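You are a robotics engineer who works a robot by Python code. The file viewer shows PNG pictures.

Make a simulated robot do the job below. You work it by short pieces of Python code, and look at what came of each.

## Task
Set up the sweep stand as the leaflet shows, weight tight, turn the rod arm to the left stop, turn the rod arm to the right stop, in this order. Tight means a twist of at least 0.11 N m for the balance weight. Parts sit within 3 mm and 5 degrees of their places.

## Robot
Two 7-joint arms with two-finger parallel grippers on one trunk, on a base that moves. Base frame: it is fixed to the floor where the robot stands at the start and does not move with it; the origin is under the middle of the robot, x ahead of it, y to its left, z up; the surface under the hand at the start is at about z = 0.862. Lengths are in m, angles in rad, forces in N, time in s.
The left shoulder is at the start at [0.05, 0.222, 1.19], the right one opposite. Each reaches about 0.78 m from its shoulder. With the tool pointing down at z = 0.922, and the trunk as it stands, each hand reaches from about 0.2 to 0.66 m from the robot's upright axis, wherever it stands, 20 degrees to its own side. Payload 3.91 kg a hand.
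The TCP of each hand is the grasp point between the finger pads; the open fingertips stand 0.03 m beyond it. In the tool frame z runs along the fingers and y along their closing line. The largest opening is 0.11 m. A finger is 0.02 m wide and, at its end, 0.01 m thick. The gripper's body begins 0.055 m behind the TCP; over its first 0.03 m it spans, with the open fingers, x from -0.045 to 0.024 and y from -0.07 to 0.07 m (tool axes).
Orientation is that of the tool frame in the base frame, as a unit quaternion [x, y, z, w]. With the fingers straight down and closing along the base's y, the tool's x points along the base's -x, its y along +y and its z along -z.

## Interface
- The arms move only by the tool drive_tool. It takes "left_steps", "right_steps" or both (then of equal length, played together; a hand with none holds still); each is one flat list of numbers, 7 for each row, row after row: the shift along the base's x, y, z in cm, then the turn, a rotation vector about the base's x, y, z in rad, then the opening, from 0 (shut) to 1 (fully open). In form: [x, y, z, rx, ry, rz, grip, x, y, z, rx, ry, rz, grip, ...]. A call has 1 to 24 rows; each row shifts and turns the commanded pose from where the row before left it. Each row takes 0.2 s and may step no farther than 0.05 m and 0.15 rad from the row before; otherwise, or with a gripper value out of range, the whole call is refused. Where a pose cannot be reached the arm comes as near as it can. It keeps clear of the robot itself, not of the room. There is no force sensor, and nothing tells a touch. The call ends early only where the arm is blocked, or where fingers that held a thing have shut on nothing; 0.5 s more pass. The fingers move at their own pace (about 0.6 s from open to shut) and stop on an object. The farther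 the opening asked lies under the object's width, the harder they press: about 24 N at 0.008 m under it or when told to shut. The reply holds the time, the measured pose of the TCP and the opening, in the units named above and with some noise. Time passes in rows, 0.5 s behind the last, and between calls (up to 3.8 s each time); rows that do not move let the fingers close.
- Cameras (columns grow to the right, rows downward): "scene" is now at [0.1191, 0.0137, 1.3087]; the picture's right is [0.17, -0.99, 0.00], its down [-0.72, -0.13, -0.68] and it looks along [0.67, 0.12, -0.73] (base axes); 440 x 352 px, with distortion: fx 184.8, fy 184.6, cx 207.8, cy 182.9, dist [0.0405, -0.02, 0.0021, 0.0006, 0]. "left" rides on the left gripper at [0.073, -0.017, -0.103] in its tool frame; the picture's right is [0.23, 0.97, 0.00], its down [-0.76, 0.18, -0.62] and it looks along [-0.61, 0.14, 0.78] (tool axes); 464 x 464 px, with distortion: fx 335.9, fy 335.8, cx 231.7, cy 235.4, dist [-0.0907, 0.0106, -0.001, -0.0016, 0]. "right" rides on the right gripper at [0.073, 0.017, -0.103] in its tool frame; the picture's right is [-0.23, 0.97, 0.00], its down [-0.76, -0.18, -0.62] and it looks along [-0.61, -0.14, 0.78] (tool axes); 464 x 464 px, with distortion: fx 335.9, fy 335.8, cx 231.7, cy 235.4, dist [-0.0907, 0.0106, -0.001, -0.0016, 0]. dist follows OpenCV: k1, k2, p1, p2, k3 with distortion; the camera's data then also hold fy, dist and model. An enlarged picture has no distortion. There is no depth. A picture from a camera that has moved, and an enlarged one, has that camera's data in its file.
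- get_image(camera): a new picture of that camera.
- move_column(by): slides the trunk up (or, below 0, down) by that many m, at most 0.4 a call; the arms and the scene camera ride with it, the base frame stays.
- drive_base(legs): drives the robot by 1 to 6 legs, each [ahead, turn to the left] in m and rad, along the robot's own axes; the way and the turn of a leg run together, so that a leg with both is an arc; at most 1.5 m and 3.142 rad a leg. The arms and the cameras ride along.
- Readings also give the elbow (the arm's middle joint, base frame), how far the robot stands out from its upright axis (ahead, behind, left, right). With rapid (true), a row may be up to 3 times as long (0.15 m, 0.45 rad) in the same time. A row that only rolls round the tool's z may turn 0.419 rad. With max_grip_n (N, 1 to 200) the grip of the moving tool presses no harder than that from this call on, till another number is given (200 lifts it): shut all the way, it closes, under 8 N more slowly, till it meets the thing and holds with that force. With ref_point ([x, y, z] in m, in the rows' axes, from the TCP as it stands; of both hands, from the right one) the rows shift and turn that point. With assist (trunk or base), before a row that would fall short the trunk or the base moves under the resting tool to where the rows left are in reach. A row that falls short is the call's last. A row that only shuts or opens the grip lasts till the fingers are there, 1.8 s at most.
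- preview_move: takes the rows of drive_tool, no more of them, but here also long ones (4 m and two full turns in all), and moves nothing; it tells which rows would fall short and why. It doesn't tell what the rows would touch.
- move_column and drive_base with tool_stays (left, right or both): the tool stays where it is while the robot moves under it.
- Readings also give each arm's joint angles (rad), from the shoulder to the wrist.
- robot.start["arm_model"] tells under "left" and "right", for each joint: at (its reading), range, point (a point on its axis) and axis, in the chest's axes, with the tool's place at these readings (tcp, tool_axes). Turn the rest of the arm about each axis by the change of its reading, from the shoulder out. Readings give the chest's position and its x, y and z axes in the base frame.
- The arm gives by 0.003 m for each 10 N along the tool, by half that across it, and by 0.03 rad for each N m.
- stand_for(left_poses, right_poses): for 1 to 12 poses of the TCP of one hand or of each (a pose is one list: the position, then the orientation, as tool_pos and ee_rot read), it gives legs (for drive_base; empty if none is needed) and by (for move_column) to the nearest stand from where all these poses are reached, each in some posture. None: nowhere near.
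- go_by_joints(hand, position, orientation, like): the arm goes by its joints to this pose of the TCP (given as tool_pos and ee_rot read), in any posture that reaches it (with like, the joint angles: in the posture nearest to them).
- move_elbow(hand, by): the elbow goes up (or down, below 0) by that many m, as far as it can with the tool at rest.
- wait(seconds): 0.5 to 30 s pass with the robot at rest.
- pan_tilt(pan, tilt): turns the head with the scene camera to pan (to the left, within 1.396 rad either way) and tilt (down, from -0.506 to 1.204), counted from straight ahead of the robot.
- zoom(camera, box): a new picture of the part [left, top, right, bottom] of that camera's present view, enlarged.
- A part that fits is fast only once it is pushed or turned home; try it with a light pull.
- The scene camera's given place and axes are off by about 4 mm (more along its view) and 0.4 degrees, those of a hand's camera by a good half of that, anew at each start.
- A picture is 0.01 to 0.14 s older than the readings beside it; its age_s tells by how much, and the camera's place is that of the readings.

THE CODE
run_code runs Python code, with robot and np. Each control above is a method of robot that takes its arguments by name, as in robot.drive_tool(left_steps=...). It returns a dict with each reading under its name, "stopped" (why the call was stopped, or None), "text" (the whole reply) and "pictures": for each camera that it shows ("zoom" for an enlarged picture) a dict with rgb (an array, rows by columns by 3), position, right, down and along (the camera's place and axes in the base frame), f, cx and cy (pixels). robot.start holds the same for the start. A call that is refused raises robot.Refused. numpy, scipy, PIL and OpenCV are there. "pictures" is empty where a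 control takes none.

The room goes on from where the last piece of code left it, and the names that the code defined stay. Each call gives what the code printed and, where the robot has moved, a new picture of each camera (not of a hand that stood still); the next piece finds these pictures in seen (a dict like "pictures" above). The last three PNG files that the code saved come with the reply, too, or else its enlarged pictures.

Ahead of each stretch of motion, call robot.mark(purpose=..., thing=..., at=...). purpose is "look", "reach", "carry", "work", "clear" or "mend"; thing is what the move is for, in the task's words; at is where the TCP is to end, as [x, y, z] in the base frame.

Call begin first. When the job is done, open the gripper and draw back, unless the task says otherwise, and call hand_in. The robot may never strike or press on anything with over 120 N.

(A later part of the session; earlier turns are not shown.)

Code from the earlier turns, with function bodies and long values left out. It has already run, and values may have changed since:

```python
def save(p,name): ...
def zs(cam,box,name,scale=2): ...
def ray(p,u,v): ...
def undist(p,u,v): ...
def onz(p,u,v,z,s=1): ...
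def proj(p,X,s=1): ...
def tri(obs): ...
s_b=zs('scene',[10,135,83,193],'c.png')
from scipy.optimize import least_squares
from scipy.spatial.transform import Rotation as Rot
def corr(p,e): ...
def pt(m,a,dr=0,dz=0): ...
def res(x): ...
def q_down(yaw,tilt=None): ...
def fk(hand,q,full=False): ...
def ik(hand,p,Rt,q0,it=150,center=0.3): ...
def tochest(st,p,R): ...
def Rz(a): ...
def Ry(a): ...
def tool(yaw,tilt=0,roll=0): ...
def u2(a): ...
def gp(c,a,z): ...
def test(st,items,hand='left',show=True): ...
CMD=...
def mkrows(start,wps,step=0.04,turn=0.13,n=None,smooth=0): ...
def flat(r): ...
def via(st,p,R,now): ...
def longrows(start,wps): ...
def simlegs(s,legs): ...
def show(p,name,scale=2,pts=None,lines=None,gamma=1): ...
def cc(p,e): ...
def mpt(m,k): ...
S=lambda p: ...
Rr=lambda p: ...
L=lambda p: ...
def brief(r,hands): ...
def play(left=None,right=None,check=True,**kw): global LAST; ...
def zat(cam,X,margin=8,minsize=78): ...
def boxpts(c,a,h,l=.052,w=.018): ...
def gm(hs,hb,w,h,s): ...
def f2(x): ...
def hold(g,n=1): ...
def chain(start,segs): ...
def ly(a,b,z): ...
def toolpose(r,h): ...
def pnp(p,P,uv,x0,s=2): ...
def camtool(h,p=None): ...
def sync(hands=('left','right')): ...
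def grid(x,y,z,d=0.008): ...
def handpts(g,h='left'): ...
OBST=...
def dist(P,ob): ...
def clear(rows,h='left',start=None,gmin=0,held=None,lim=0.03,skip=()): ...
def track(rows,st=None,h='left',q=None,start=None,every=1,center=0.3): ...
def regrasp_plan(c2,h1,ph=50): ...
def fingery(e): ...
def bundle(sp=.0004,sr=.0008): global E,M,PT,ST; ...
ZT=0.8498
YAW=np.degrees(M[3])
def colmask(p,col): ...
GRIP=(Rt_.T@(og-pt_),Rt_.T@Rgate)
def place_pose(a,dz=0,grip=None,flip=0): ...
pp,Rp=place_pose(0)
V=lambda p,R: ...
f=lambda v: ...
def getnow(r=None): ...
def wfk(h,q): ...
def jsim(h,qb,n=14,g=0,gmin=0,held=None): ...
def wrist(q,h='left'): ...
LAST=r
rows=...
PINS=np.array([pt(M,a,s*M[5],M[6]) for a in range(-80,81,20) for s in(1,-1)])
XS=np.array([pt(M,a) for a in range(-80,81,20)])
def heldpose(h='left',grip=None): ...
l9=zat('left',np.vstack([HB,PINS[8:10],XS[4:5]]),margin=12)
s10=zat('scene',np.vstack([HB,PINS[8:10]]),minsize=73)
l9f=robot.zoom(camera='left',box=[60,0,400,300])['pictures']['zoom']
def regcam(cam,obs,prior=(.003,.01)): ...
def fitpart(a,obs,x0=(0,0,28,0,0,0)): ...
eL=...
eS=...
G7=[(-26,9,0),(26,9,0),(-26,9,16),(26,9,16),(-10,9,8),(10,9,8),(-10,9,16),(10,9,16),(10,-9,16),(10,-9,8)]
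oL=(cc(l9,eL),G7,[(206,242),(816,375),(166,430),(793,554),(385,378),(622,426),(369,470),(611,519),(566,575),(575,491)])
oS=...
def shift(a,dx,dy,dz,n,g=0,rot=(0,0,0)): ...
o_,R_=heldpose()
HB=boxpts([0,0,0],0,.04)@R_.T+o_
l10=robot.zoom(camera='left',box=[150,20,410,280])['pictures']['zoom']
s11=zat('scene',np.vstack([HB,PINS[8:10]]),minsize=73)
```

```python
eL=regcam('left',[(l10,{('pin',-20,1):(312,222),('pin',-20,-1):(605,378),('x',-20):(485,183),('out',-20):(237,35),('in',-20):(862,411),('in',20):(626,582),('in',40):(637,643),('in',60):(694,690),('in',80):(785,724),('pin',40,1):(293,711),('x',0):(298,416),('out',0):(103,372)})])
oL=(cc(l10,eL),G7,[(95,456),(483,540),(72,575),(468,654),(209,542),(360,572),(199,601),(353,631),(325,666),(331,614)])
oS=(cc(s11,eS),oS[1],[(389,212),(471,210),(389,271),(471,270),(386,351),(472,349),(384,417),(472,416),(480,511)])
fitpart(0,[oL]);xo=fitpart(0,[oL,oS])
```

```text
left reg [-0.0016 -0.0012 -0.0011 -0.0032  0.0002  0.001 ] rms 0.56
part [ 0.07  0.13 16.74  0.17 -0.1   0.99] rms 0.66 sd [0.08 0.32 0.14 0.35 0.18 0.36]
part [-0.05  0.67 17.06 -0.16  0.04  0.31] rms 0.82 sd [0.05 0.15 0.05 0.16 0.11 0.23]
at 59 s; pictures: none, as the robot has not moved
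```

```python
def pic(c): return robot.get_image(camera=c)['pictures'][c]
def mstat(col):
    m=colmask(pic('left'),col)[:330];ys,xs=np.nonzero(m);return np.array([xs.mean(),ys.mean(),len(xs)])
m0=mstat('green')
robot.mark(purpose='work',thing='green gate',at=list(pp))
r=play(np.vstack([shift(0,0,-.5,-2,1),shift(0,0,0,-6,3)]))
m1=mstat('green');print(m0,m1)
if r['left_tool_pos'][2]-CMD['left'][0][2]<0.0022 and np.abs(m1-m0)[:2].max()<3:
    r=play(shift(0,0,0,-11,5));print(mstat('green'))
o_,R_=heldpose();print('by readings',1000*Rz(YAW).T@(o_-pt(M,0)),Rot.from_matrix(Rz(YAW).T@R_).as_euler('ZYX',degrees=True))
l11=robot.zoom(camera='left',box=[150,100,320,270])['pictures']['zoom'];show(cc(l11,eL),'a.png')
```

```text
t 60.3 stopped None chest [0.0666, 0.0533, 1.1902]
left [0.4576 0.0376 0.9039] d(mm) [-1.4 -0.9 -0.6] drot [ 0.003 -0.001  0.004] open 0.0514 q [ 1.506  0.998 -2.016  2.077 -1.583  0.483  2.735] elb [0.4282 0.4166 1.1695]
[ 224.9318  195.5847 8268.    ] [ 224.9044  195.3613 8282.    ]
t 61.5 stopped None chest [0.0663, 0.0536, 1.1903]
left [0.4585 0.0392 0.8952] d(mm) [-0.5  0.7  1.7] drot [-0.002 -0.001  0.   ] open 0.0514 q [ 1.484  0.99  -2.019  2.061 -1.593  0.463  2.728] elb [0.4268 0.4172 1.1688]
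[ 224.8856  195.5377 8215.    ]
by readings [ 1.947  -1.6505  0.8523] [ 0.053   0.0425 -0.1022]
at 62 s; pictures: scene, left, a.png
```

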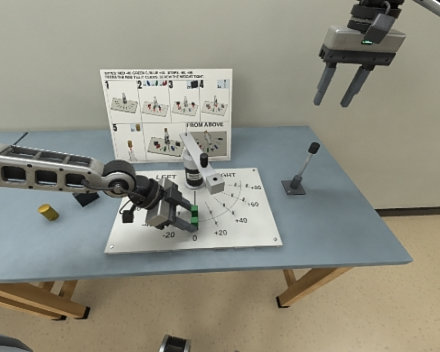

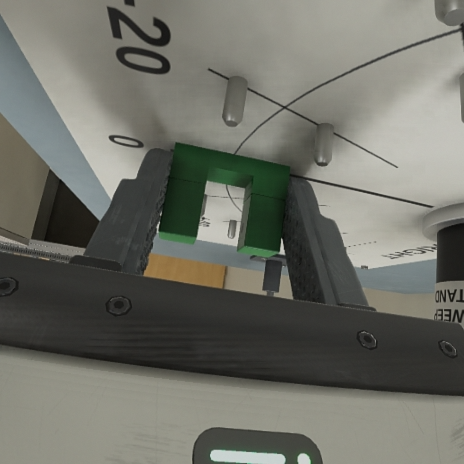

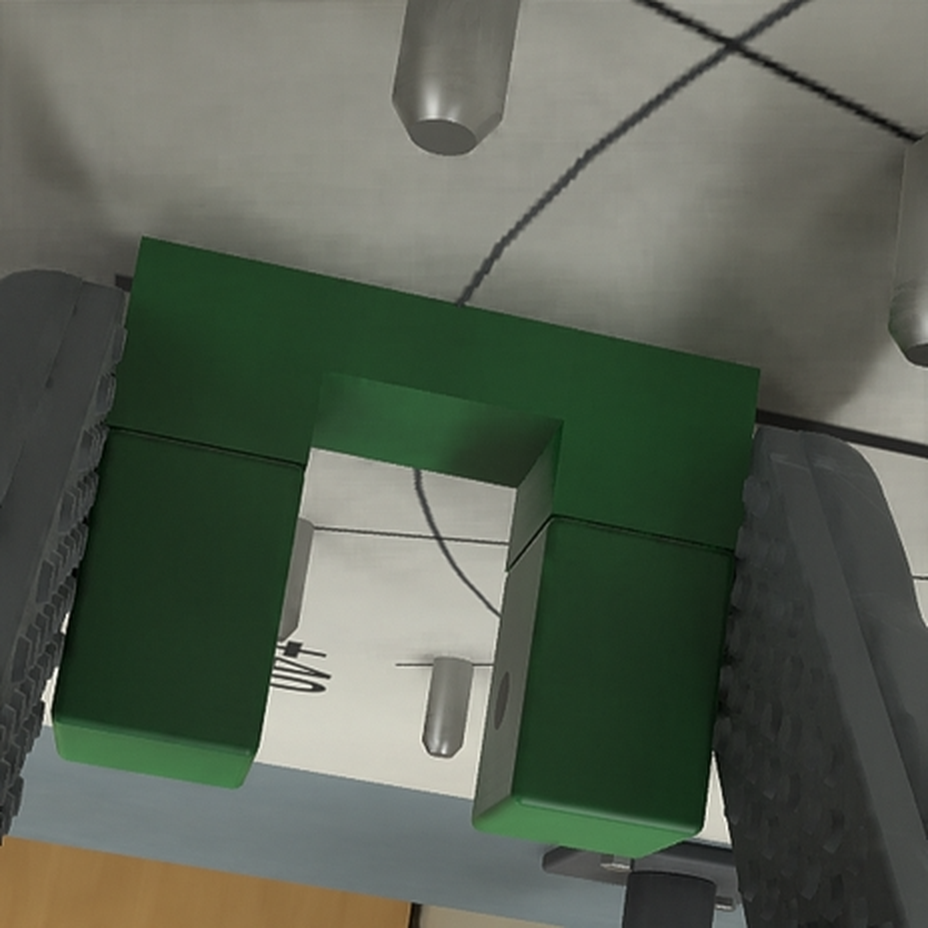

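```python
from scipy.ndimage import map_coordinates, gaussian_filter
def platepts():
    P=[];T=[]
    for a in range(-80,81,20):
        for dr in np.r_[np.arange(-.058 if a else -.108,-.023,.002),np.arange(-.013,-.002,.002),np.arange(.003,.014,.002),.024,.026]:
            P.append(pt(M,a,dr));T.append(pt(M,a,dr+.001))
    for a in np.arange(-86,86.1,1.0):
        if abs((a+10)%20-10)>1.1: P.append(pt(M,a));T.append(pt(M,a+.3))
    return np.array(P),np.array(T)
def autoreg(cam,pics,e0=None,prior=(.002,.005),wins=(14,7,4,3),quiet=False):
    P,T=platepts();e=np.zeros(6) if e0 is None else e0-E[cam]
    G=[gaussian_filter(np.asarray(p['rgb']).astype(float).mean(2),0.7) for p in pics]
    for w in wins:
        dat=[]
        for p,g in zip(pics,G):
            q=cc(p,E[cam]+e);uv=proj(q,P);t=proj(q,T)-uv;t/=np.linalg.norm(t,axis=1)[:,None];n=t[:,::-1]*[1,-1]
            ok=(uv>8).all(1)&(uv[:,0]<g.shape[1]-8)&(uv[:,1]<g.shape[0]-8)&((P-q['position'])@q['along']>0.02)
            ss=np.arange(-w-6,w+6.01,.25);I=[];U=[]
            for i in np.nonzero(ok)[0]:
                pr=np.mean([map_coordinates(g,(uv[i]+k*t[i]+ss[:,None]*n[i]).T[::-1],order=1,mode='nearest') for k in(-1,0,1)],0)
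                sc_=np.minimum(pr[:-48],pr[48:])-pr[24:-24];j=sc_.argmax()+24
                side=min(pr[j-24],pr[j+24])
                if sc_.max()<0.16*side or side<70 or abs(pr[j-24]-pr[j+24])>.15*side: continue
                wt=np.maximum(0,(side+pr[j])/2-pr[j-24:j+25]);I.append(i);U.append(uv[i]+n[i]*(wt@ss[j-24:j+25])/wt.sum())
            if I: dat.append((p,np.array(I),np.array(U),n[I]))
        f=lambda e:np.concatenate([((proj(cc(p,E[cam]+e),P[I])-U)*n).sum(1)/.5 for p,I,U,n in dat]+[e[:3]/prior[0],e[3:]/prior[1]])
        s=least_squares(f,e,loss='cauchy',f_scale=max(1,w/2),x_scale=[.001]*3+[.003]*3);e=s.x
    if not quiet: print(cam,'autoreg',e,'n',len(s.fun)-6,'mad',np.median(np.abs(s.fun)).round(2))
    return E[cam]+e
def lz(box=(60,0,440,300)): return robot.zoom(camera='left',box=list(box))['pictures']['zoom']
la=lz();eL=autoreg('left',[la,l11,lz((200,0,420,220))])
oL=(cc(l11,eL),G7,[(142,236),(760,368),(107,426),(736,551),(323,372),(562,420),(307,466),(551,514),(506,571),(517,488)])
fitpart(0,[oL],(0,0,0,0,0,0))
s12=zat('scene',boxpts(pt(M,0),YAW,.04),minsize=73);eS=autoreg('scene',[s12],prior=(.001,.002));show(cc(s12,eS),'b.png',pts=np.vstack([boxpts(pt(M,0),YAW,.04),PINS,XS]))
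show(cc(la,eL),'a.png',pts=np.vstack([boxpts(pt(M,0),YAW,.04),PINS,XS]))
```

```text
left autoreg [-0.0011 -0.0018 -0.0005  0.0005 -0.0008  0.0023] n 269 mad 0.24
part [ 0.42 -1.09 -0.7   0.15 -0.07  0.66] rms 0.88 sd [0.05 0.2  0.09 0.22 0.12 0.23]
scene autoreg [-0.0001  0.      0.0004  0.0002 -0.     -0.0008] n 140 mad 0.18
at 62 s; pictures: b.png, a.png
```

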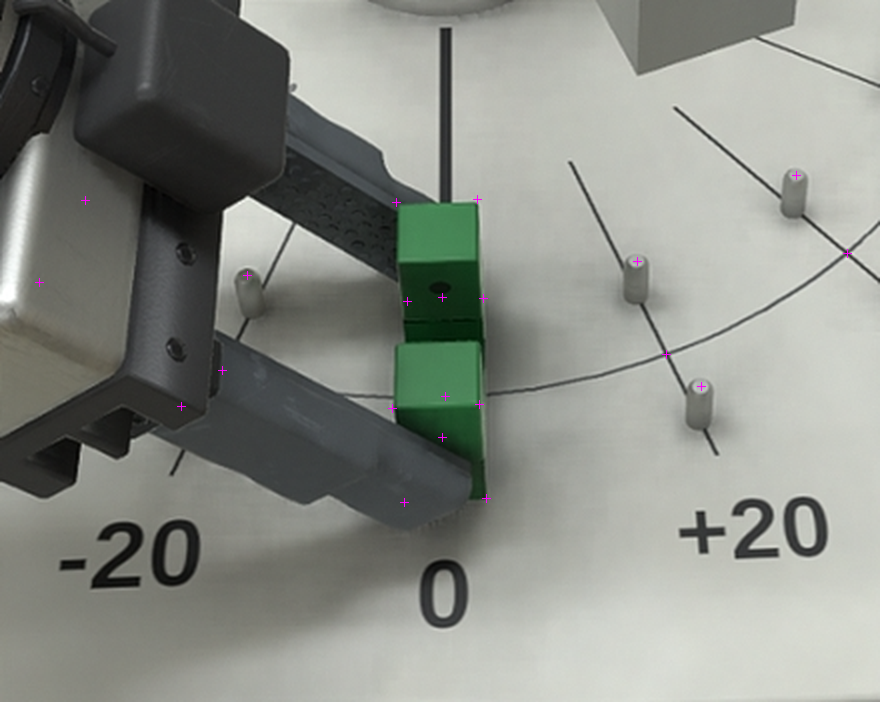

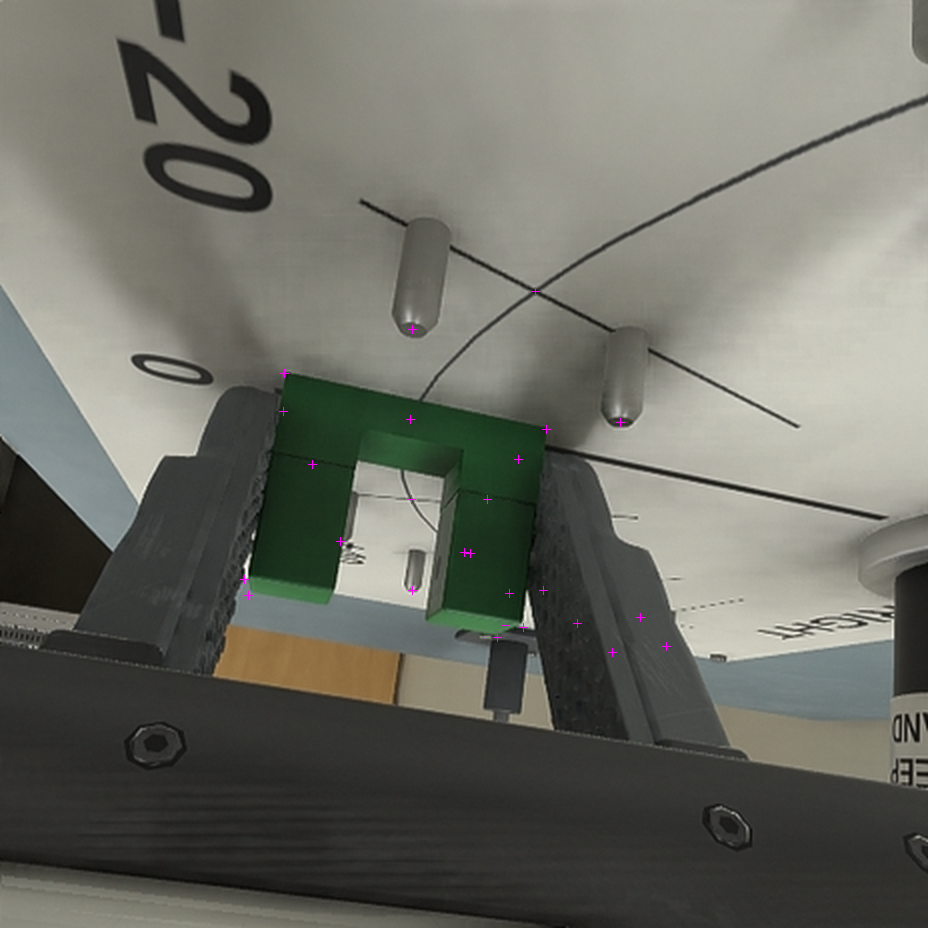

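```python
def handz(a):
    ps_=[lz(),lz((200,0,420,220))];e=autoreg('left',ps_,quiet=True);q=cc(ps_[0],e-E['left']);p,R=camtool('left',q)
    return (1000*Rz(YAW+a).T@(p+R@GRIP[0]-pt(M,a))).round(2),Rot.from_matrix(Rz(YAW+a).T@R@GRIP[1]).as_euler('ZYX',degrees=True).round(2)
print(handz(0))
r=play(shift(0,0,0,-2.5,2));print(handz(0),mstat('green'))
r=play(shift(0,0,0,6.0,2));print(handz(0),mstat('green'))
```

```text
(array([ 0.49, -1.2 , -0.77]), array([-0.01, -0.07, -0.1 ]))
t 62.2 stopped None chest [0.0646, 0.0534, 1.1911]
left [0.4585 0.0393 0.8952] d(mm) [-0.5  0.8  4.2] drot [-0.005  0.002  0.   ] open 0.0514 q [ 1.508  0.983 -2.053  2.059 -1.58   0.443  2.721] elb [0.4298 0.4158 1.168 ]
(array([ 0.49, -1.21, -0.78]), array([ 0.04, -0.03, -0.34])) [ 224.8969  195.5892 8204.    ]
t 62.9 stopped None chest [0.0647, 0.0517, 1.1895]
left [0.4574 0.0376 0.8979] d(mm) [-1.6 -0.9  0.9] drot [0.002 0.001 0.002] open 0.0514 q [ 1.515  0.984 -2.051  2.066 -1.587  0.454  2.735] elb [0.4286 0.4143 1.1705]
(array([ 0.38, -1.02,  0.42]), array([-0.02, -0.02,  0.01])) [ 224.863   195.3276 8258.    ]
at 63 s; pictures: scene, 197_zoom.png, 201_zoom.png, 202_zoom.png
```

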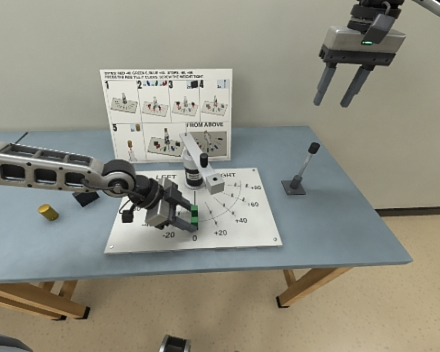

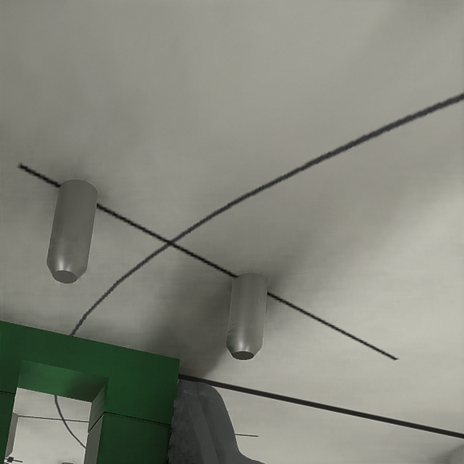

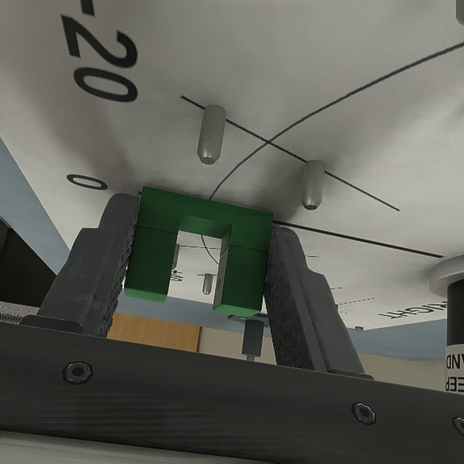

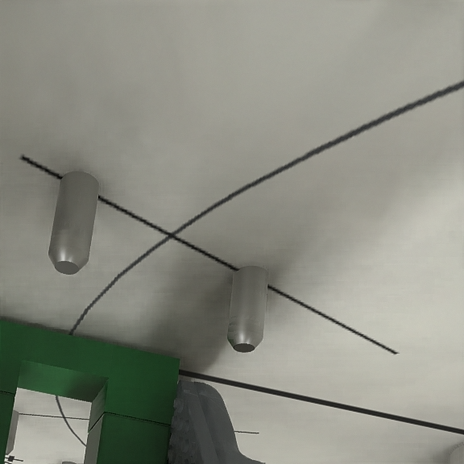

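```python
r=play(np.vstack([shift(0,0,0,-9.5,4),hold(0)]));print(handz(0),mstat('green'))
r=play(shift(0,0,0,9.5,3));print(handz(0),mstat('green'))
show(pic('left'),'a.png',1)
```

```text
t 64.0 stopped None chest [0.0644, 0.0527, 1.1901]
left [0.4593 0.0396 0.8944] d(mm) [0.3 1.1 6.9] drot [-0.01  -0.001  0.003] open 0.0514 q [ 1.499  0.984 -2.047  2.056 -1.571  0.442  2.709] elb [0.4269 0.4149 1.1692]
(array([ 0.56, -1.17, -0.75]), array([ 0.  , -0.07, -0.58])) [ 224.8785  195.5343 8173.    ]
t 65.0 stopped None chest [0.0649, 0.0528, 1.1905]
left [0.4587 0.0384 0.8977] d(mm) [-0.3 -0.1  0.7] drot [ 0.001 -0.001 -0.   ] open 0.0514 q [ 1.51   0.986 -2.044  2.066 -1.588  0.457  2.733] elb [0.4295 0.4155 1.1678]
(array([ 0.45, -1.11,  0.81]), array([-0.05, -0.05,  0.01])) [ 224.8234  195.2651 8260.    ]
at 65 s; pictures: scene, a.png
```

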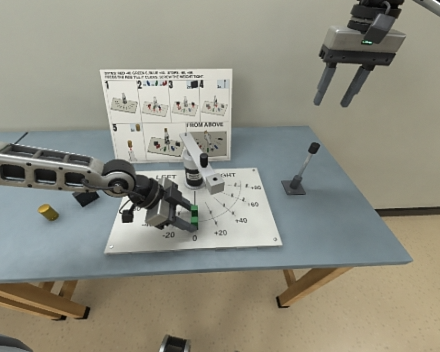

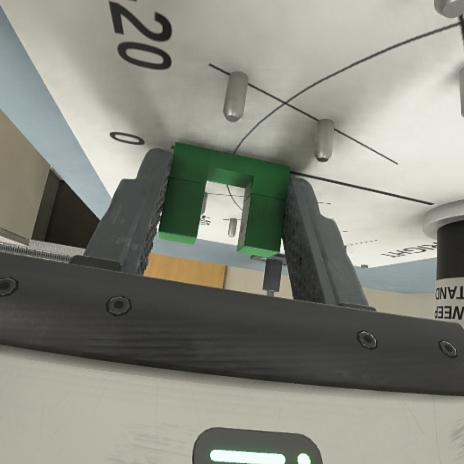

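```python
robot.mark(purpose='clear',thing='green gate',at=list(pp+[0,.04,.05]))
r=play(np.vstack([shift(0,-.2,.4,-2.5,2),hold(0),hold(.72)]))
OBST['green']=(pt(M,0),YAW,(.052,.018,.04))
rb=[onz(S(s_b),u,v,ZT,2) for u,v in [(726,307),(609,353)]];d=rb[1]-rb[0];ar=np.degrees(np.arctan2(d[1],d[0]))-180
cr=rb[0]-.026*u2(ar)+.009*u2(ar+90);print(cr,ar)
d=PT['b5']-PT['b1'];ab=np.degrees(np.arctan2(d[1],d[0]));cb=(PT['b1l']+PT['b2l'])/2+.026*u2(ab);print(cb,ab)
OBST['red']=(cr,ar,(.052,.018,.04));OBST['blue']=(cb,ab,(.052,.018,.04))
sync(['left']);p0,R0=CMD['left'][:2]
Rred=tool(ar+270);pred=cr+[0,0,.040]
rows=chain(CMD['left'],[([(p0-R0[:,2]*.055,R0,.72)],dict(n=4)),([([.485,.19,.985],tool(-96,25,350),.72),(pred+[-.01,-.08,.085],Rred,.7),(pred+[0,0,.07],Rred,.7)],dict(step=.036,smooth=2))])
print(len(rows));clear(rows);track(rows,center=.01,every=4)
robot.mark(purpose='reach',thing='red gate',at=list(pred))
r=play(rows)
l12=zat('left',boxpts(cr,ar,.04),margin=16);show(L(l12),'a.png',pts=boxpts(cr,ar,.04))
s13=zat('scene',boxpts(pt(M,0),YAW,.04),minsize=73);eS=autoreg('scene',[s13],prior=(.001,.002));show(cc(s13,eS),'b.png',pts=boxpts(pt(M,0),YAW,.04))
```

```text
t 66.1 stopped None chest [0.0649, 0.0528, 1.1906]
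left [0.4581 0.039  0.893 ] d(mm) [-0.8  0.  -1.5] drot [ 0.001  0.001 -0.001] open 0.0797 q [ 1.501  0.984 -2.047  2.063 -1.597  0.449  2.737] elb [0.4299 0.4175 1.1701]
[0.5504 0.6321 0.8498] -39.47871062216018
[0.473  0.6712 0.8497] 16.017683897490805
21
clear: {('finger', 'table'): (20, 1), ('finger', 'plate'): (8, 1), ('finger', 'green'): (13, 1)}
4 [ 1.6   1.16 -2.01  2.16 -1.43  0.58  2.58] err 0.000 ext 0.312 elb [0.4  0.46 1.18]
8 [ 1.8   1.46 -1.95  2.16 -1.34  1.11  2.22] err 0.000 ext 0.312 elb [0.33 0.51 1.19]
12 [ 1.84  1.68 -1.91  1.97 -1.38  1.41  1.73] err 0.000 ext 0.357 elb [0.27 0.53 1.18]
16 [ 1.84  1.76 -1.86  1.68 -1.52  1.55  1.23] err 0.000 ext 0.421 elb [0.25 0.54 1.17]
20 [ 1.82  1.69 -1.89  1.21 -1.58  1.5   0.73] err 0.000 ext 0.505 elb [0.27 0.53 1.18]
t 70.9 stopped None chest [0.0653, 0.0527, 1.1895]
left [0.5509 0.6323 0.961 ] d(mm) [0.5 0.2 1.2] drot [ 0.004 -0.003 -0.005] open 0.0763 q [ 1.682  1.625 -1.822  1.002 -1.499  1.449  0.578] elb [0.2834 0.5274 1.1846]
scene autoreg [-0.0002 -0.0001  0.0004 -0.0002 -0.0002 -0.0007] n 233 mad 0.19
at 71 s; pictures: scene, left, a.png, b.png
```

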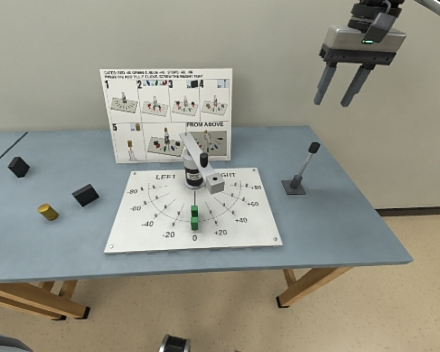

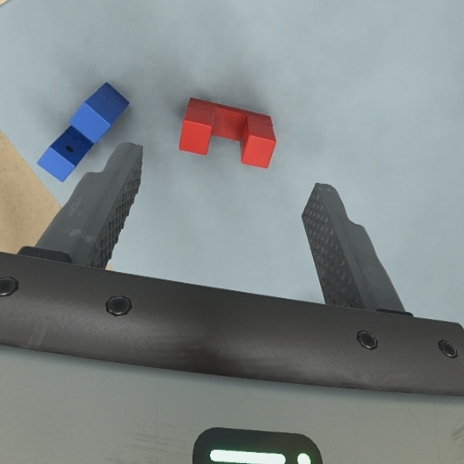

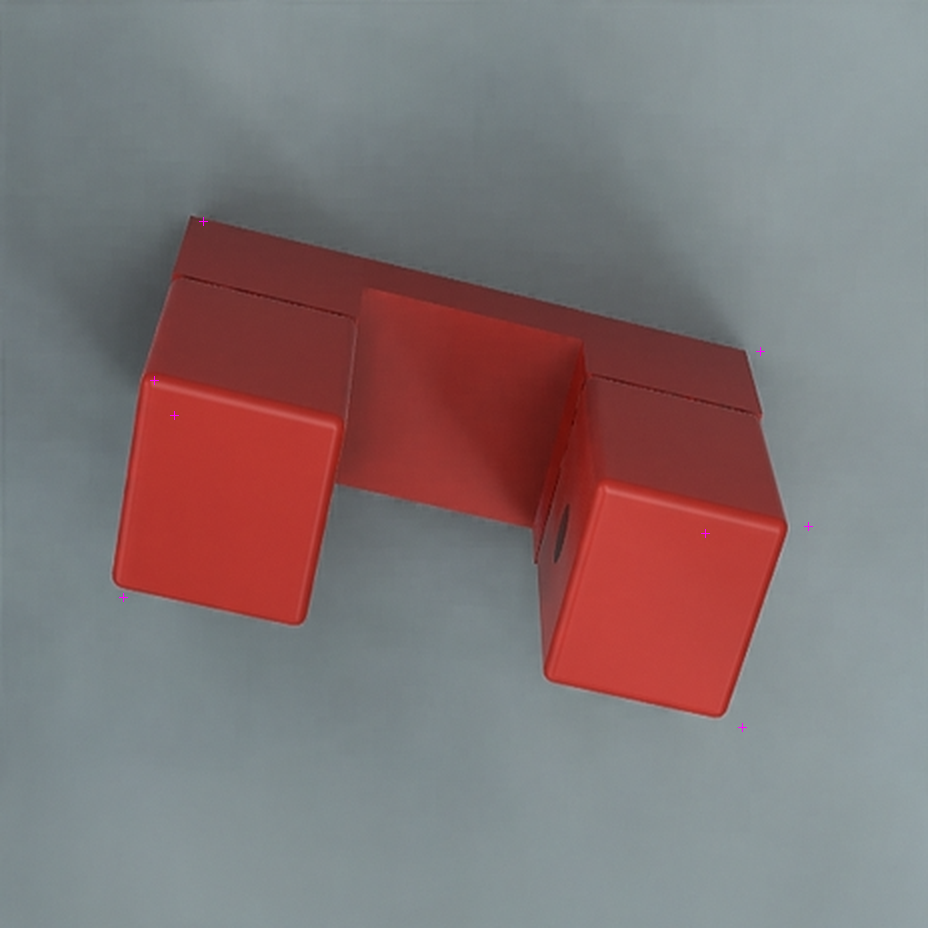

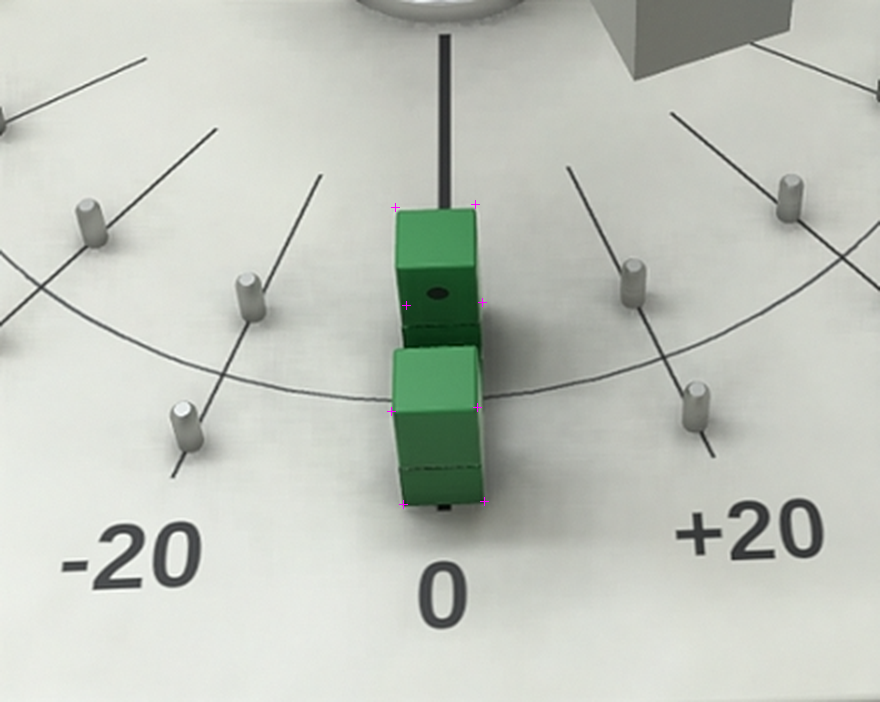

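```python
def fitflat(p,P,uv,c0,a0,z=None):
    f=lambda x:np.r_[(proj(p,np.array(P)/1000@Rz(x[3]).T+x[:3],2)-np.array(uv)).ravel(),(x[2]-c0[2])/(.0003 if z else .01)]
    s=least_squares(f,np.r_[c0,a0],x_scale='jac');print('fit',s.x,'rms',np.std(s.fun).round(2));return s.x[:3],s.x[3]
cr,ar=fitflat(L(l12),[(-26,9,0),(26,9,0),(-26,9,16),(26,9,16),(-10,9,8),(10,9,8),(10,-9,16),(-26,-9,39.5),(26,-9,39.5)],[(191,215),(745,351),(172,273),(762,414),(362,289),(584,340),(535,564),(111,585),(726,720)],cr,ar,z=True)
l12b=zat('left',boxpts(cb,ab,.04),margin=10);show(L(l12b),'b.png',pts=boxpts(cb,ab,.04))
Rred=tool(ar+270);pred=np.r_[cr[:2],ZT+.040]
sync(['left'])
rows=chain(CMD['left'],[([(pred+[0,0,.038],Rred,.69)],dict(n=3)),([(pred,Rred,.69)],dict(n=6))]);clear(rows)
r=play(rows)
def unmoved(col,P):
    p=pic('left');m=colmask(p,col)[:330];ys,xs=np.nonzero(m);ex=proj(L(p),P)
    dd=np.r_[np.percentile(xs,.1),np.percentile(ys,.1),np.percentile(xs,99.9),np.percentile(ys,99.9)]-np.r_[ex.min(0),ex.max(0)];print('bbox diff',dd.round(1));return np.abs(dd).max()<9
if unmoved('red',boxpts(cr,ar,.04)):
    r=play(hold(0))
    l13=zat('left',boxpts(cr,ar,.04),margin=12);show(L(l13),'a.png',pts=boxpts(cr,ar,.04))
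```

```text
fit [  0.5493   0.6327   0.8491 -39.9583] rms 1.2
clear: {('finger', 'red'): (11, 9), ('finger', 'blue'): (8, 9), ('finger', 'table'): (10, 9)}
t 73.1 stopped None chest [0.0654, 0.0528, 1.1895]
left [0.5496 0.6323 0.8905] d(mm) [ 0.3 -0.4  0.7] drot [ 0.004 -0.003  0.003] open 0.0763 q [ 1.501  1.55  -1.97   0.929 -1.278  1.197  0.529] elb [0.301  0.5235 1.1812]
bbox diff [5.6 7.4 0.4 2.3]
t 74.0 stopped None chest [0.0654, 0.0528, 1.1895]
left [0.5496 0.6324 0.8902] d(mm) [ 0.3 -0.3  0.4] drot [ 0.004 -0.003  0.003] open 0.0519 q [ 1.499  1.55  -1.97   0.929 -1.276  1.196  0.527] elb [0.301  0.5235 1.1812]
at 74 s; pictures: scene, left, b.png, a.png
```

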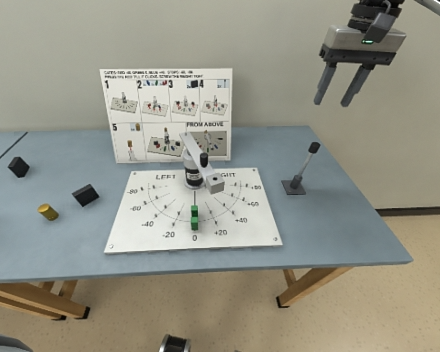

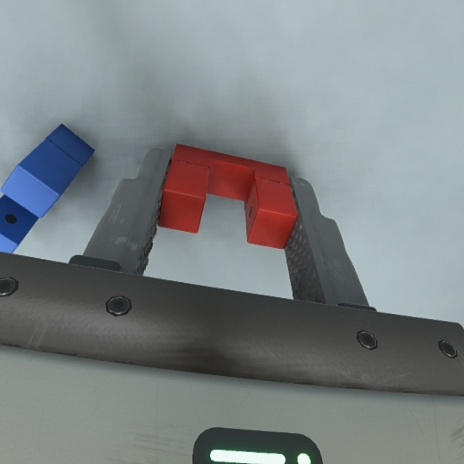

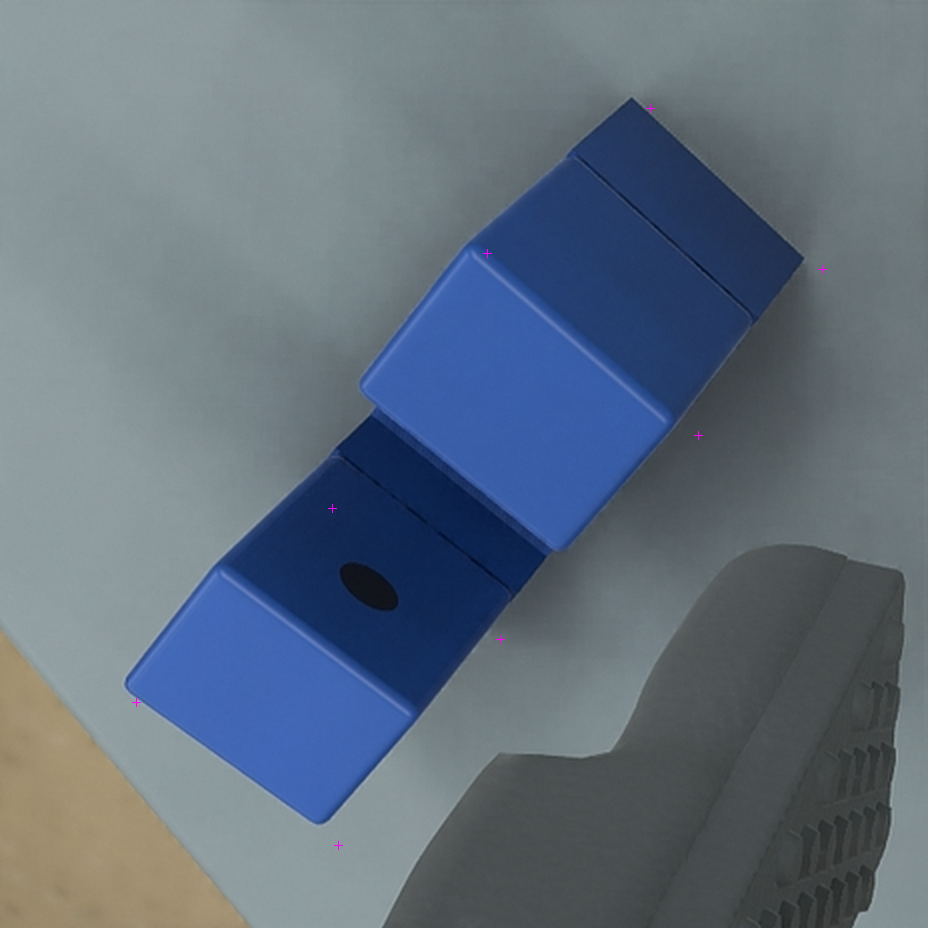

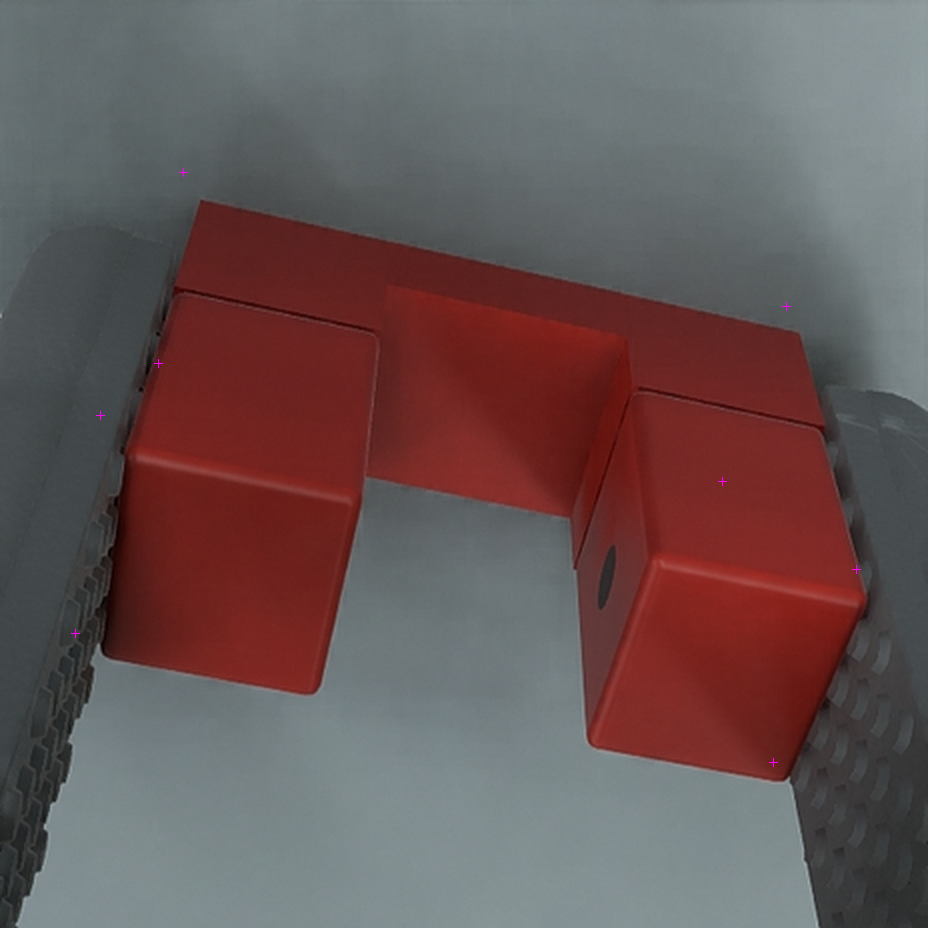

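```python
K=0.993
PR=np.array([(-26,9,0),(26,9,0),(-26,9,16),(26,9,16),(-10,9,8),(10,9,8),(10,-9,16),(10,-9,8),(10,9,16),(-10,9,16),(-26,-9,39.6),(26,-9,39.6),(-10,-9,39.6),(10,-9,39.6)])*K
uvR=[(201,199),(799,333),(174,290),(824,428),(387,285),(625,337),(576,569),(571,518),(633,388),(381,332),(99,656),(786,784),(317,696),(587,746)]
c_,a_=fitflat(L(l13),PR,uvR,cr,ar)
pt_,Rt_=camtool('left',l13);GRIP=(Rt_.T@(c_-pt_),Rt_.T@Rz(a_));print(GRIP)
del OBST['red']
pp,Rp=place_pose(-40);heldg=grid((-.026,.026),(-.009,.009),(0,.04))@GRIP[1].T+GRIP[0]
p0,R0=CMD['left'][:2]
rows=chain(CMD['left'],[([(p0+[0.004,-.004,.04],R0,0)],dict(n=3)),([(p0+[-.005,-.07,.085],R0,0),(pp+[0.005,.17,.07],Rp,0),(pp+[0,.012,.04],Rp,0)],dict(step=.038,smooth=1)),([(pp+[0,0,.021],Rp,0)],dict(n=3))])
print(len(rows));clear(rows,gmin=.47,held=heldg)
robot.mark(purpose='carry',thing='red gate',at=list(pp))
m0=mstat('red')
r=play(rows);print(m0,mstat('red'))
def look(a,h=.04):
    global la,eL,sa,eS
    la=lz((40,0,440,320));ps_=[la,lz((200,0,420,220)),lz((40,0,260,220))];eL=autoreg('left',ps_);p,R=camtool('left',cc(la,eL-E['left']))
    o=p+R@GRIP[0];Rg_=R@GRIP[1];x=np.r_[1000*Rz(YAW+a).T@(o-pt(M,a)),Rot.from_matrix(Rz(YAW+a).T@Rg_).as_euler('ZYX',degrees=True)];print('offset',x.round(2))
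    HB=boxpts([0,0,0],0,h)*K@Rg_.T+o
    sa=zat('scene',HB,minsize=73);eS=autoreg('scene',[sa],prior=(.001,.002))
    show(cc(la,eL),'a.png',pts=np.vstack([HB,PINS,XS]));show(cc(sa,eS),'b.png',pts=np.vstack([HB,PINS,XS]));return x
xo=look(-40)
```

```text
fit [  0.5497   0.6304   0.8503 -39.9703] rms 1.66
(array([-0.0003,  0.0002,  0.0405]), array([[-0.0053,  1.    ,  0.0015],
       [ 1.    ,  0.0053,  0.    ],
       [ 0.    ,  0.0015, -1.    ]]))
20
clear: {('finger', 'table'): (16, 1), ('finger', 'blue'): (21, 1), ('held', 'table'): (6, 1), ('held', 'plate'): (21, 20)}
t 78.5 stopped None chest [0.0654, 0.0528, 1.1895]
left [0.5012 0.1102 0.924 ] d(mm) [-0.2 -0.7  0.7] drot [0.002 0.004 0.004] open 0.0516 q [ 1.552  0.873 -1.806  1.983 -1.684  1.351  2.227] elb [0.4474 0.3855 1.1806]
[ 228.3464  193.3671 8966.    ] [ 228.1242  192.7919 8895.    ]
left autoreg [-0.0015 -0.0027 -0.0007 -0.0059  0.0022  0.0005] n 264 mad 0.26
offset [-0.01 -0.24 21.71  0.29  0.08 -0.24]
scene autoreg [-0.0001 -0.0005  0.0004 -0.0007 -0.     -0.0005] n 88 mad 0.13
at 78 s; pictures: scene, left, a.png, b.png
```

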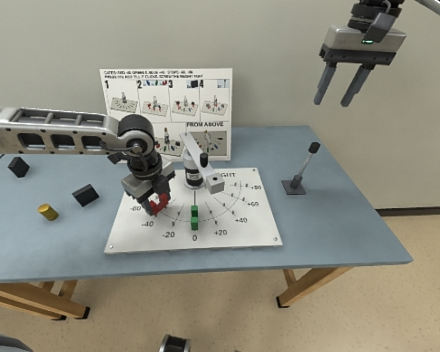

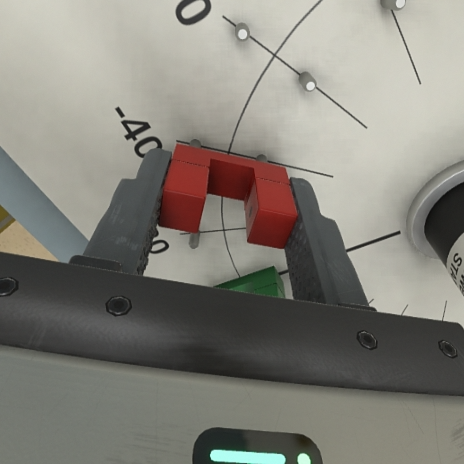

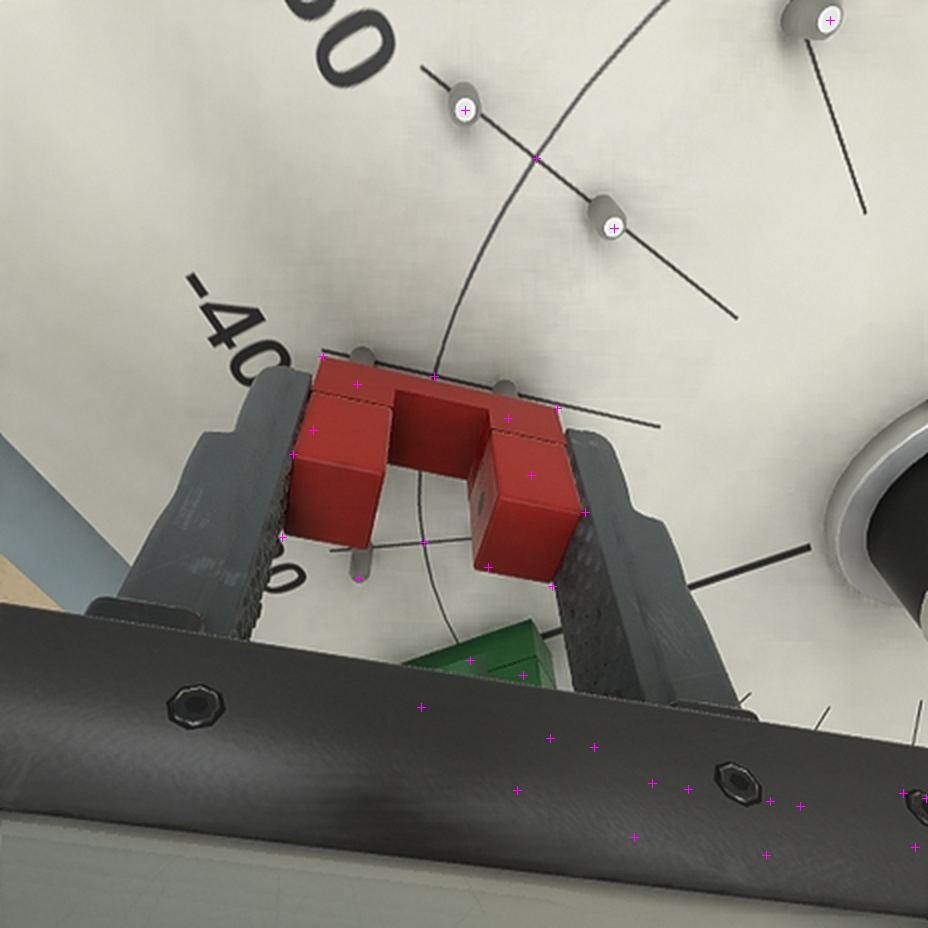

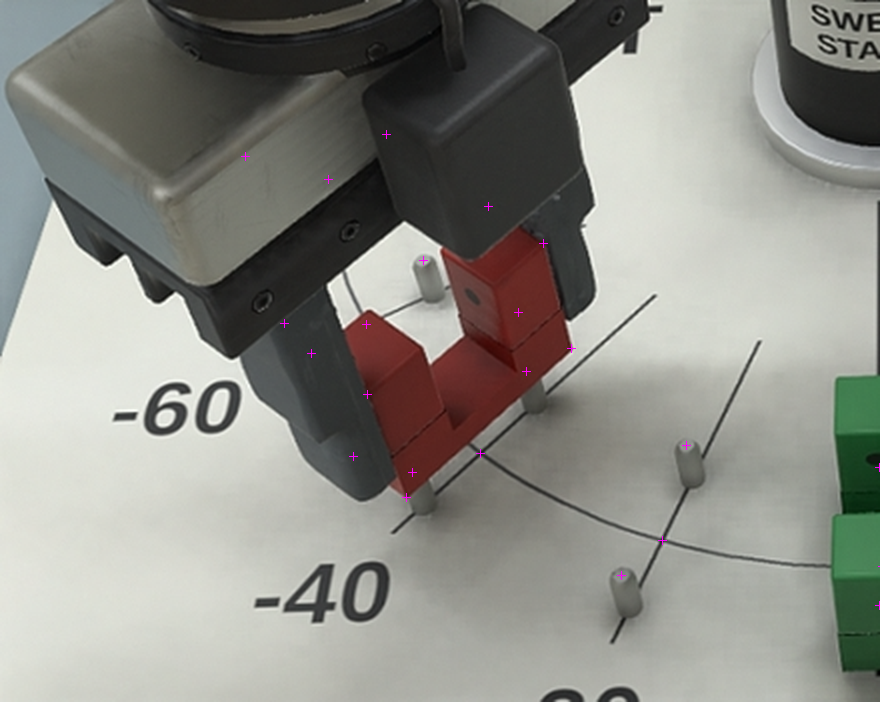

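```python
def insert(a,xo,col=None):
    m0=mstat(col) if col else np.zeros(3)
    rows=np.vstack([shift(a,-xo[0],-xo[1],-(xo[2]-16.5),2,rot=(0,0,-xo[3] if abs(xo[3])>.5 else 0)),shift(a,0,0,-7.5,3)])
    z0=LAST['left_tool_pos'][2]-CMD['left'][0][2]
    r=play(rows);m1=mstat(col) if col else m0
    if r['left_tool_pos'][2]-CMD['left'][0][2]-z0<0.0023 and np.abs(m1-m0)[:2].max()<3:
        r=play(shift(a,0,0,-12,4));print(m0,mstat(col) if col else '');return True
    print('JAM?',m0,m1);return False
robot.mark(purpose='work',thing='red gate',at=list(pp))
insert(-40,xo,'red');xo=look(-40)
```

```text
t 79.8 stopped None chest [0.0655, 0.0528, 1.1895]
left [0.5021 0.1101 0.911 ] d(mm) [ 0.5 -1.   0.4] drot [0.002 0.004 0.004] open 0.0516 q [ 1.524  0.866 -1.817  1.967 -1.71   1.328  2.225] elb [0.4475 0.3835 1.1735]
t 80.9 stopped None chest [0.0653, 0.0516, 1.1888]
left [0.5009 0.11   0.9028] d(mm) [-0.7 -1.1  4.2] drot [ 0.004 -0.001  0.006] open 0.0516 q [ 1.503  0.86  -1.824  1.958 -1.733  1.309  2.227] elb [0.4474 0.3806 1.1718]
[ 228.0857  192.7779 8895.    ] [ 228.2695  193.1914 8915.    ]
left autoreg [ 0.0003 -0.0012 -0.0003 -0.0043 -0.0004  0.0035] n 223 mad 0.21
offset [ 0.41  0.25 -0.09  0.31 -0.08 -0.15]
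scene autoreg [ 0.0001 -0.0004  0.0001 -0.0006 -0.0002 -0.0009] n 69 mad 0.16
at 81 s; pictures: scene, left, a.png, b.png
```

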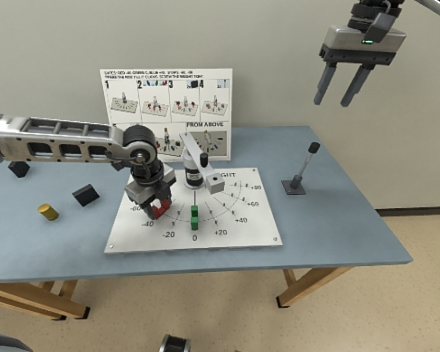

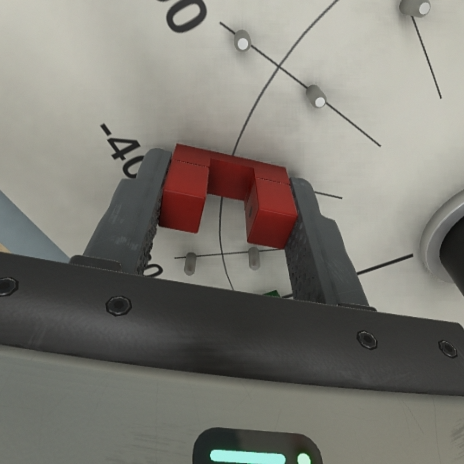

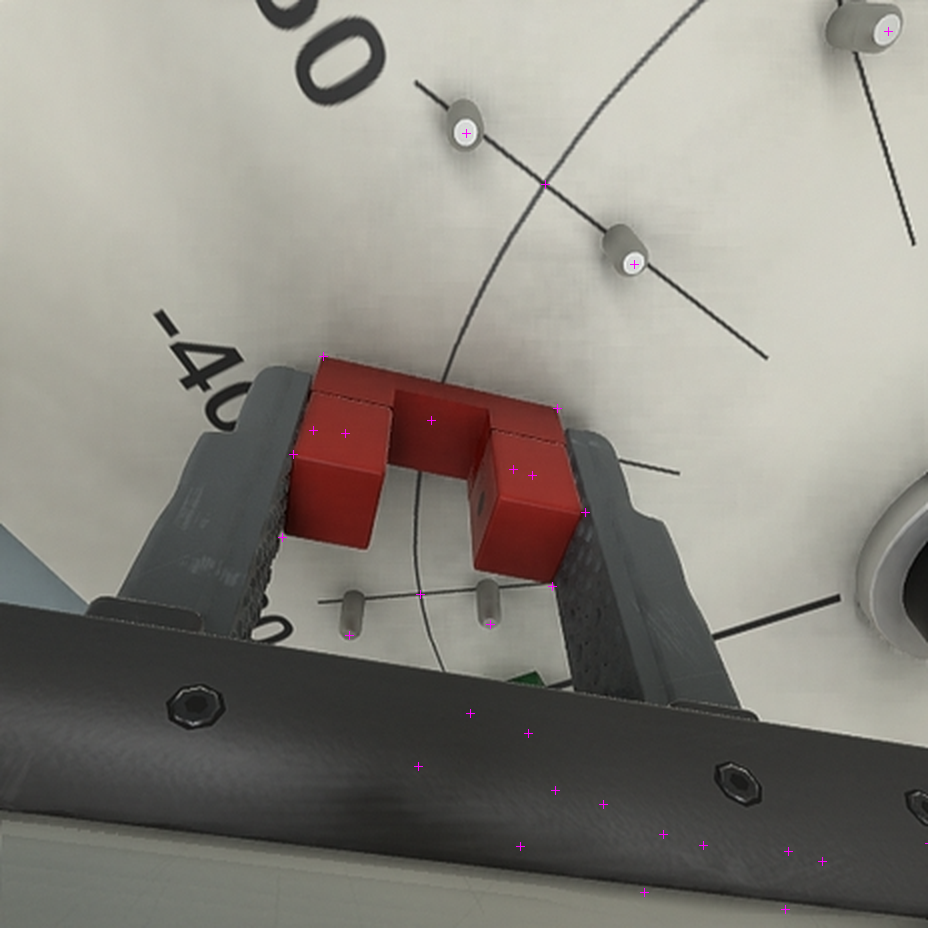

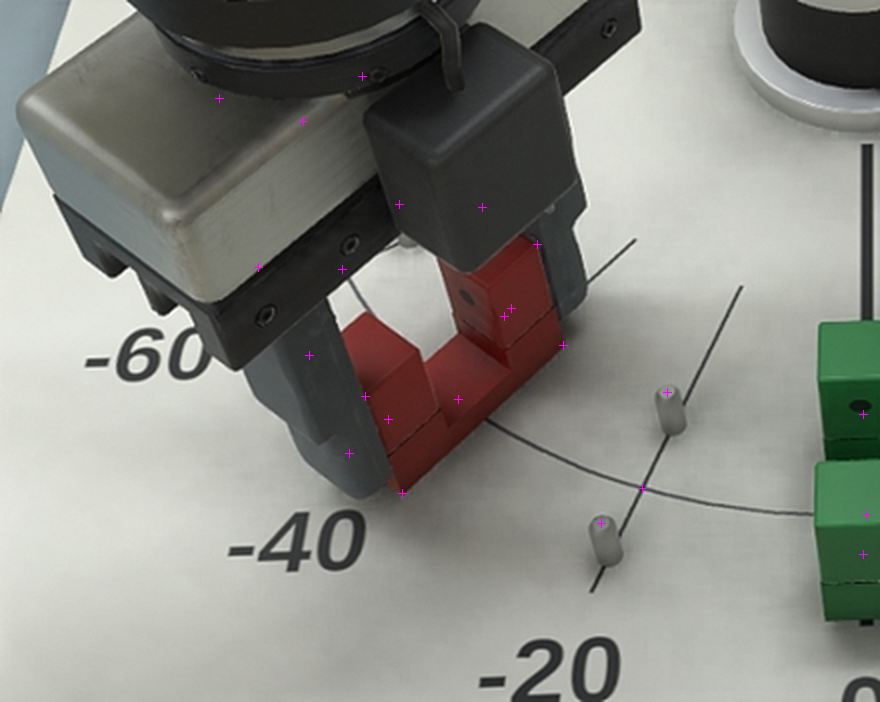

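```python
OBST['red']=(pt(M,-40),YAW-40,(.052,.018,.04));NOW=getnow()
def track(rows,st=None,h='left',q=None,start=None,every=1,center=0.01):
    st=st or NOW;p,R,_=start or CMD[h];q=np.array(LAST[h+'_joint angles'] if q is None else q);best={};vmax=0
    for i,w in enumerate(rows):
        n=int(np.ceil(max(np.linalg.norm(w[:3])/3,np.linalg.norm(w[3:6])/.15,1)));q0=q.copy()
        for k in range(n):
            p=p+w[:3]/100/n;R=Rot.from_rotvec(w[3:6]/n).as_matrix()@R
            q,e,m=ik(h,*tochest(st,p,R),q,it=18,center=center)
            J=fk(h,q,True)[2];Jw=J@Rz(np.degrees(st[2])).T+[st[0],st[1],st[3]]
            seg=np.vstack([np.linspace(Jw[3],Jw[4],5),np.linspace(Jw[4],Jw[5],14)])
            for o,ob in OBST.items():
                d=dist(seg,ob)-.05
                if d<best.get(o,(.05,))[0]: best[o]=(d,i+1)
        if (i+1)%every==0 or i==len(rows)-1: print(i+1,q.round(2),'err %.3f ext %.3f dq %.2f'%(e,np.linalg.norm(J[5]-J[1]),np.abs(q-q0).max()),'elb',Jw[3].round(2))
    print('forearm:',{k:(round(v[0]*1000),v[1]) for k,v in best.items()});return q
tb=20;Rb_=tool(ab+90,tb,0);pb=cb+[0,0,.039]-.006*u2(ab+90)
gb=(Rb_.T@(cb-pb),Rb_.T@Rz(ab));ppb,Rpb=place_pose(40,grip=gb);print(ppb)
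p0,R0=CMD['left'][:2]
side=-u2(YAW+130)
wl=[(p0+[0,0,.055],R0,.7),([.49,.35,.99],tool(170,8,0),.7),(pb+[0,0,.07],Rb_,.7),(pb,Rb_,.7),(pb+[0,0,.06],Rb_,0),([.49,.35,1.04],tool(110,8,0),0),([.47,.05,1.10],tool(118,8,0),0),(ppb+side*.035+[0,0,.20],tool(YAW+130,14,0),0),(ppb+side*.04+[0,0,.10],Rpb,0),(ppb+[0,0,.021],Rpb,0),(ppb,Rpb,0)]
rows=longrows(CMD['left'],wl);track(rows);clear(mkrows(CMD['left'],wl),gmin=.47)
print(robot.preview_move(left_steps=flat(rows))['text'])
```

```text
[ 0.4841 -0.086   0.9009]
1 [ 1.6   0.89 -1.77  2.01 -1.63  1.41  2.21] err 0.000 ext 0.348 dq 0.11 elb [0.45 0.39 1.19]
2 [ 1.71  1.6  -1.75  2.01 -1.51  1.66  0.57] err 0.000 ext 0.347 dq 1.64 elb [0.29 0.52 1.19]
3 [ 1.61  1.86 -1.77  1.39 -1.9   1.47 -1.39] err 0.000 ext 0.475 dq 1.96 elb [0.21 0.54 1.18]
4 [ 1.57  1.79 -2.    1.32 -1.83  1.22 -1.32] err 0.000 ext 0.487 dq 0.25 elb [0.23 0.54 1.18]
5 [ 1.61  1.86 -1.8   1.39 -1.9   1.44 -1.38] err 0.000 ext 0.476 dq 0.21 elb [0.22 0.54 1.18]
6 [ 1.75  1.59 -1.61  2.1  -1.56  1.83 -0.4 ] err 0.000 ext 0.327 dq 0.98 elb [0.29 0.52 1.19]
7 [ 1.83  0.61 -1.56  1.85 -1.25  1.79  0.51] err 0.000 ext 0.384 dq 0.98 elb [0.47 0.31 1.26]
8 [ 1.81 -0.05 -1.63  0.97 -1.24  1.88  0.38] err 0.000 ext 0.537 dq 0.88 elb [0.45 0.12 1.26]
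9 [ 1.63 -0.14 -1.74  0.83 -1.3   1.81  0.31] err 0.000 ext 0.552 dq 0.18 elb [0.44 0.1  1.2 ]
10 [ 1.52  0.   -1.81  1.1  -1.36  1.65  0.43] err 0.000 ext 0.520 dq 0.27 elb [0.46 0.13 1.17]
11 [ 1.48 -0.01 -1.83  1.07 -1.38  1.62  0.42] err 0.000 ext 0.524 dq 0.04 elb [0.46 0.13 1.16]
forearm: {'handle': (22, 11), 'block': (39, 11)}
clear: {('finger', 'plate'): (7, 47), ('finger', 'red'): (1, 1), ('finger', 'blue'): (2, 20), ('finger', 'table'): (19, 47), ('body', 'block'): (17, 47), ('body', 'arm'): (16, 47), ('body', 'handle'): (28, 46)}
every row is in reach
at 81 s; pictures: scene
```

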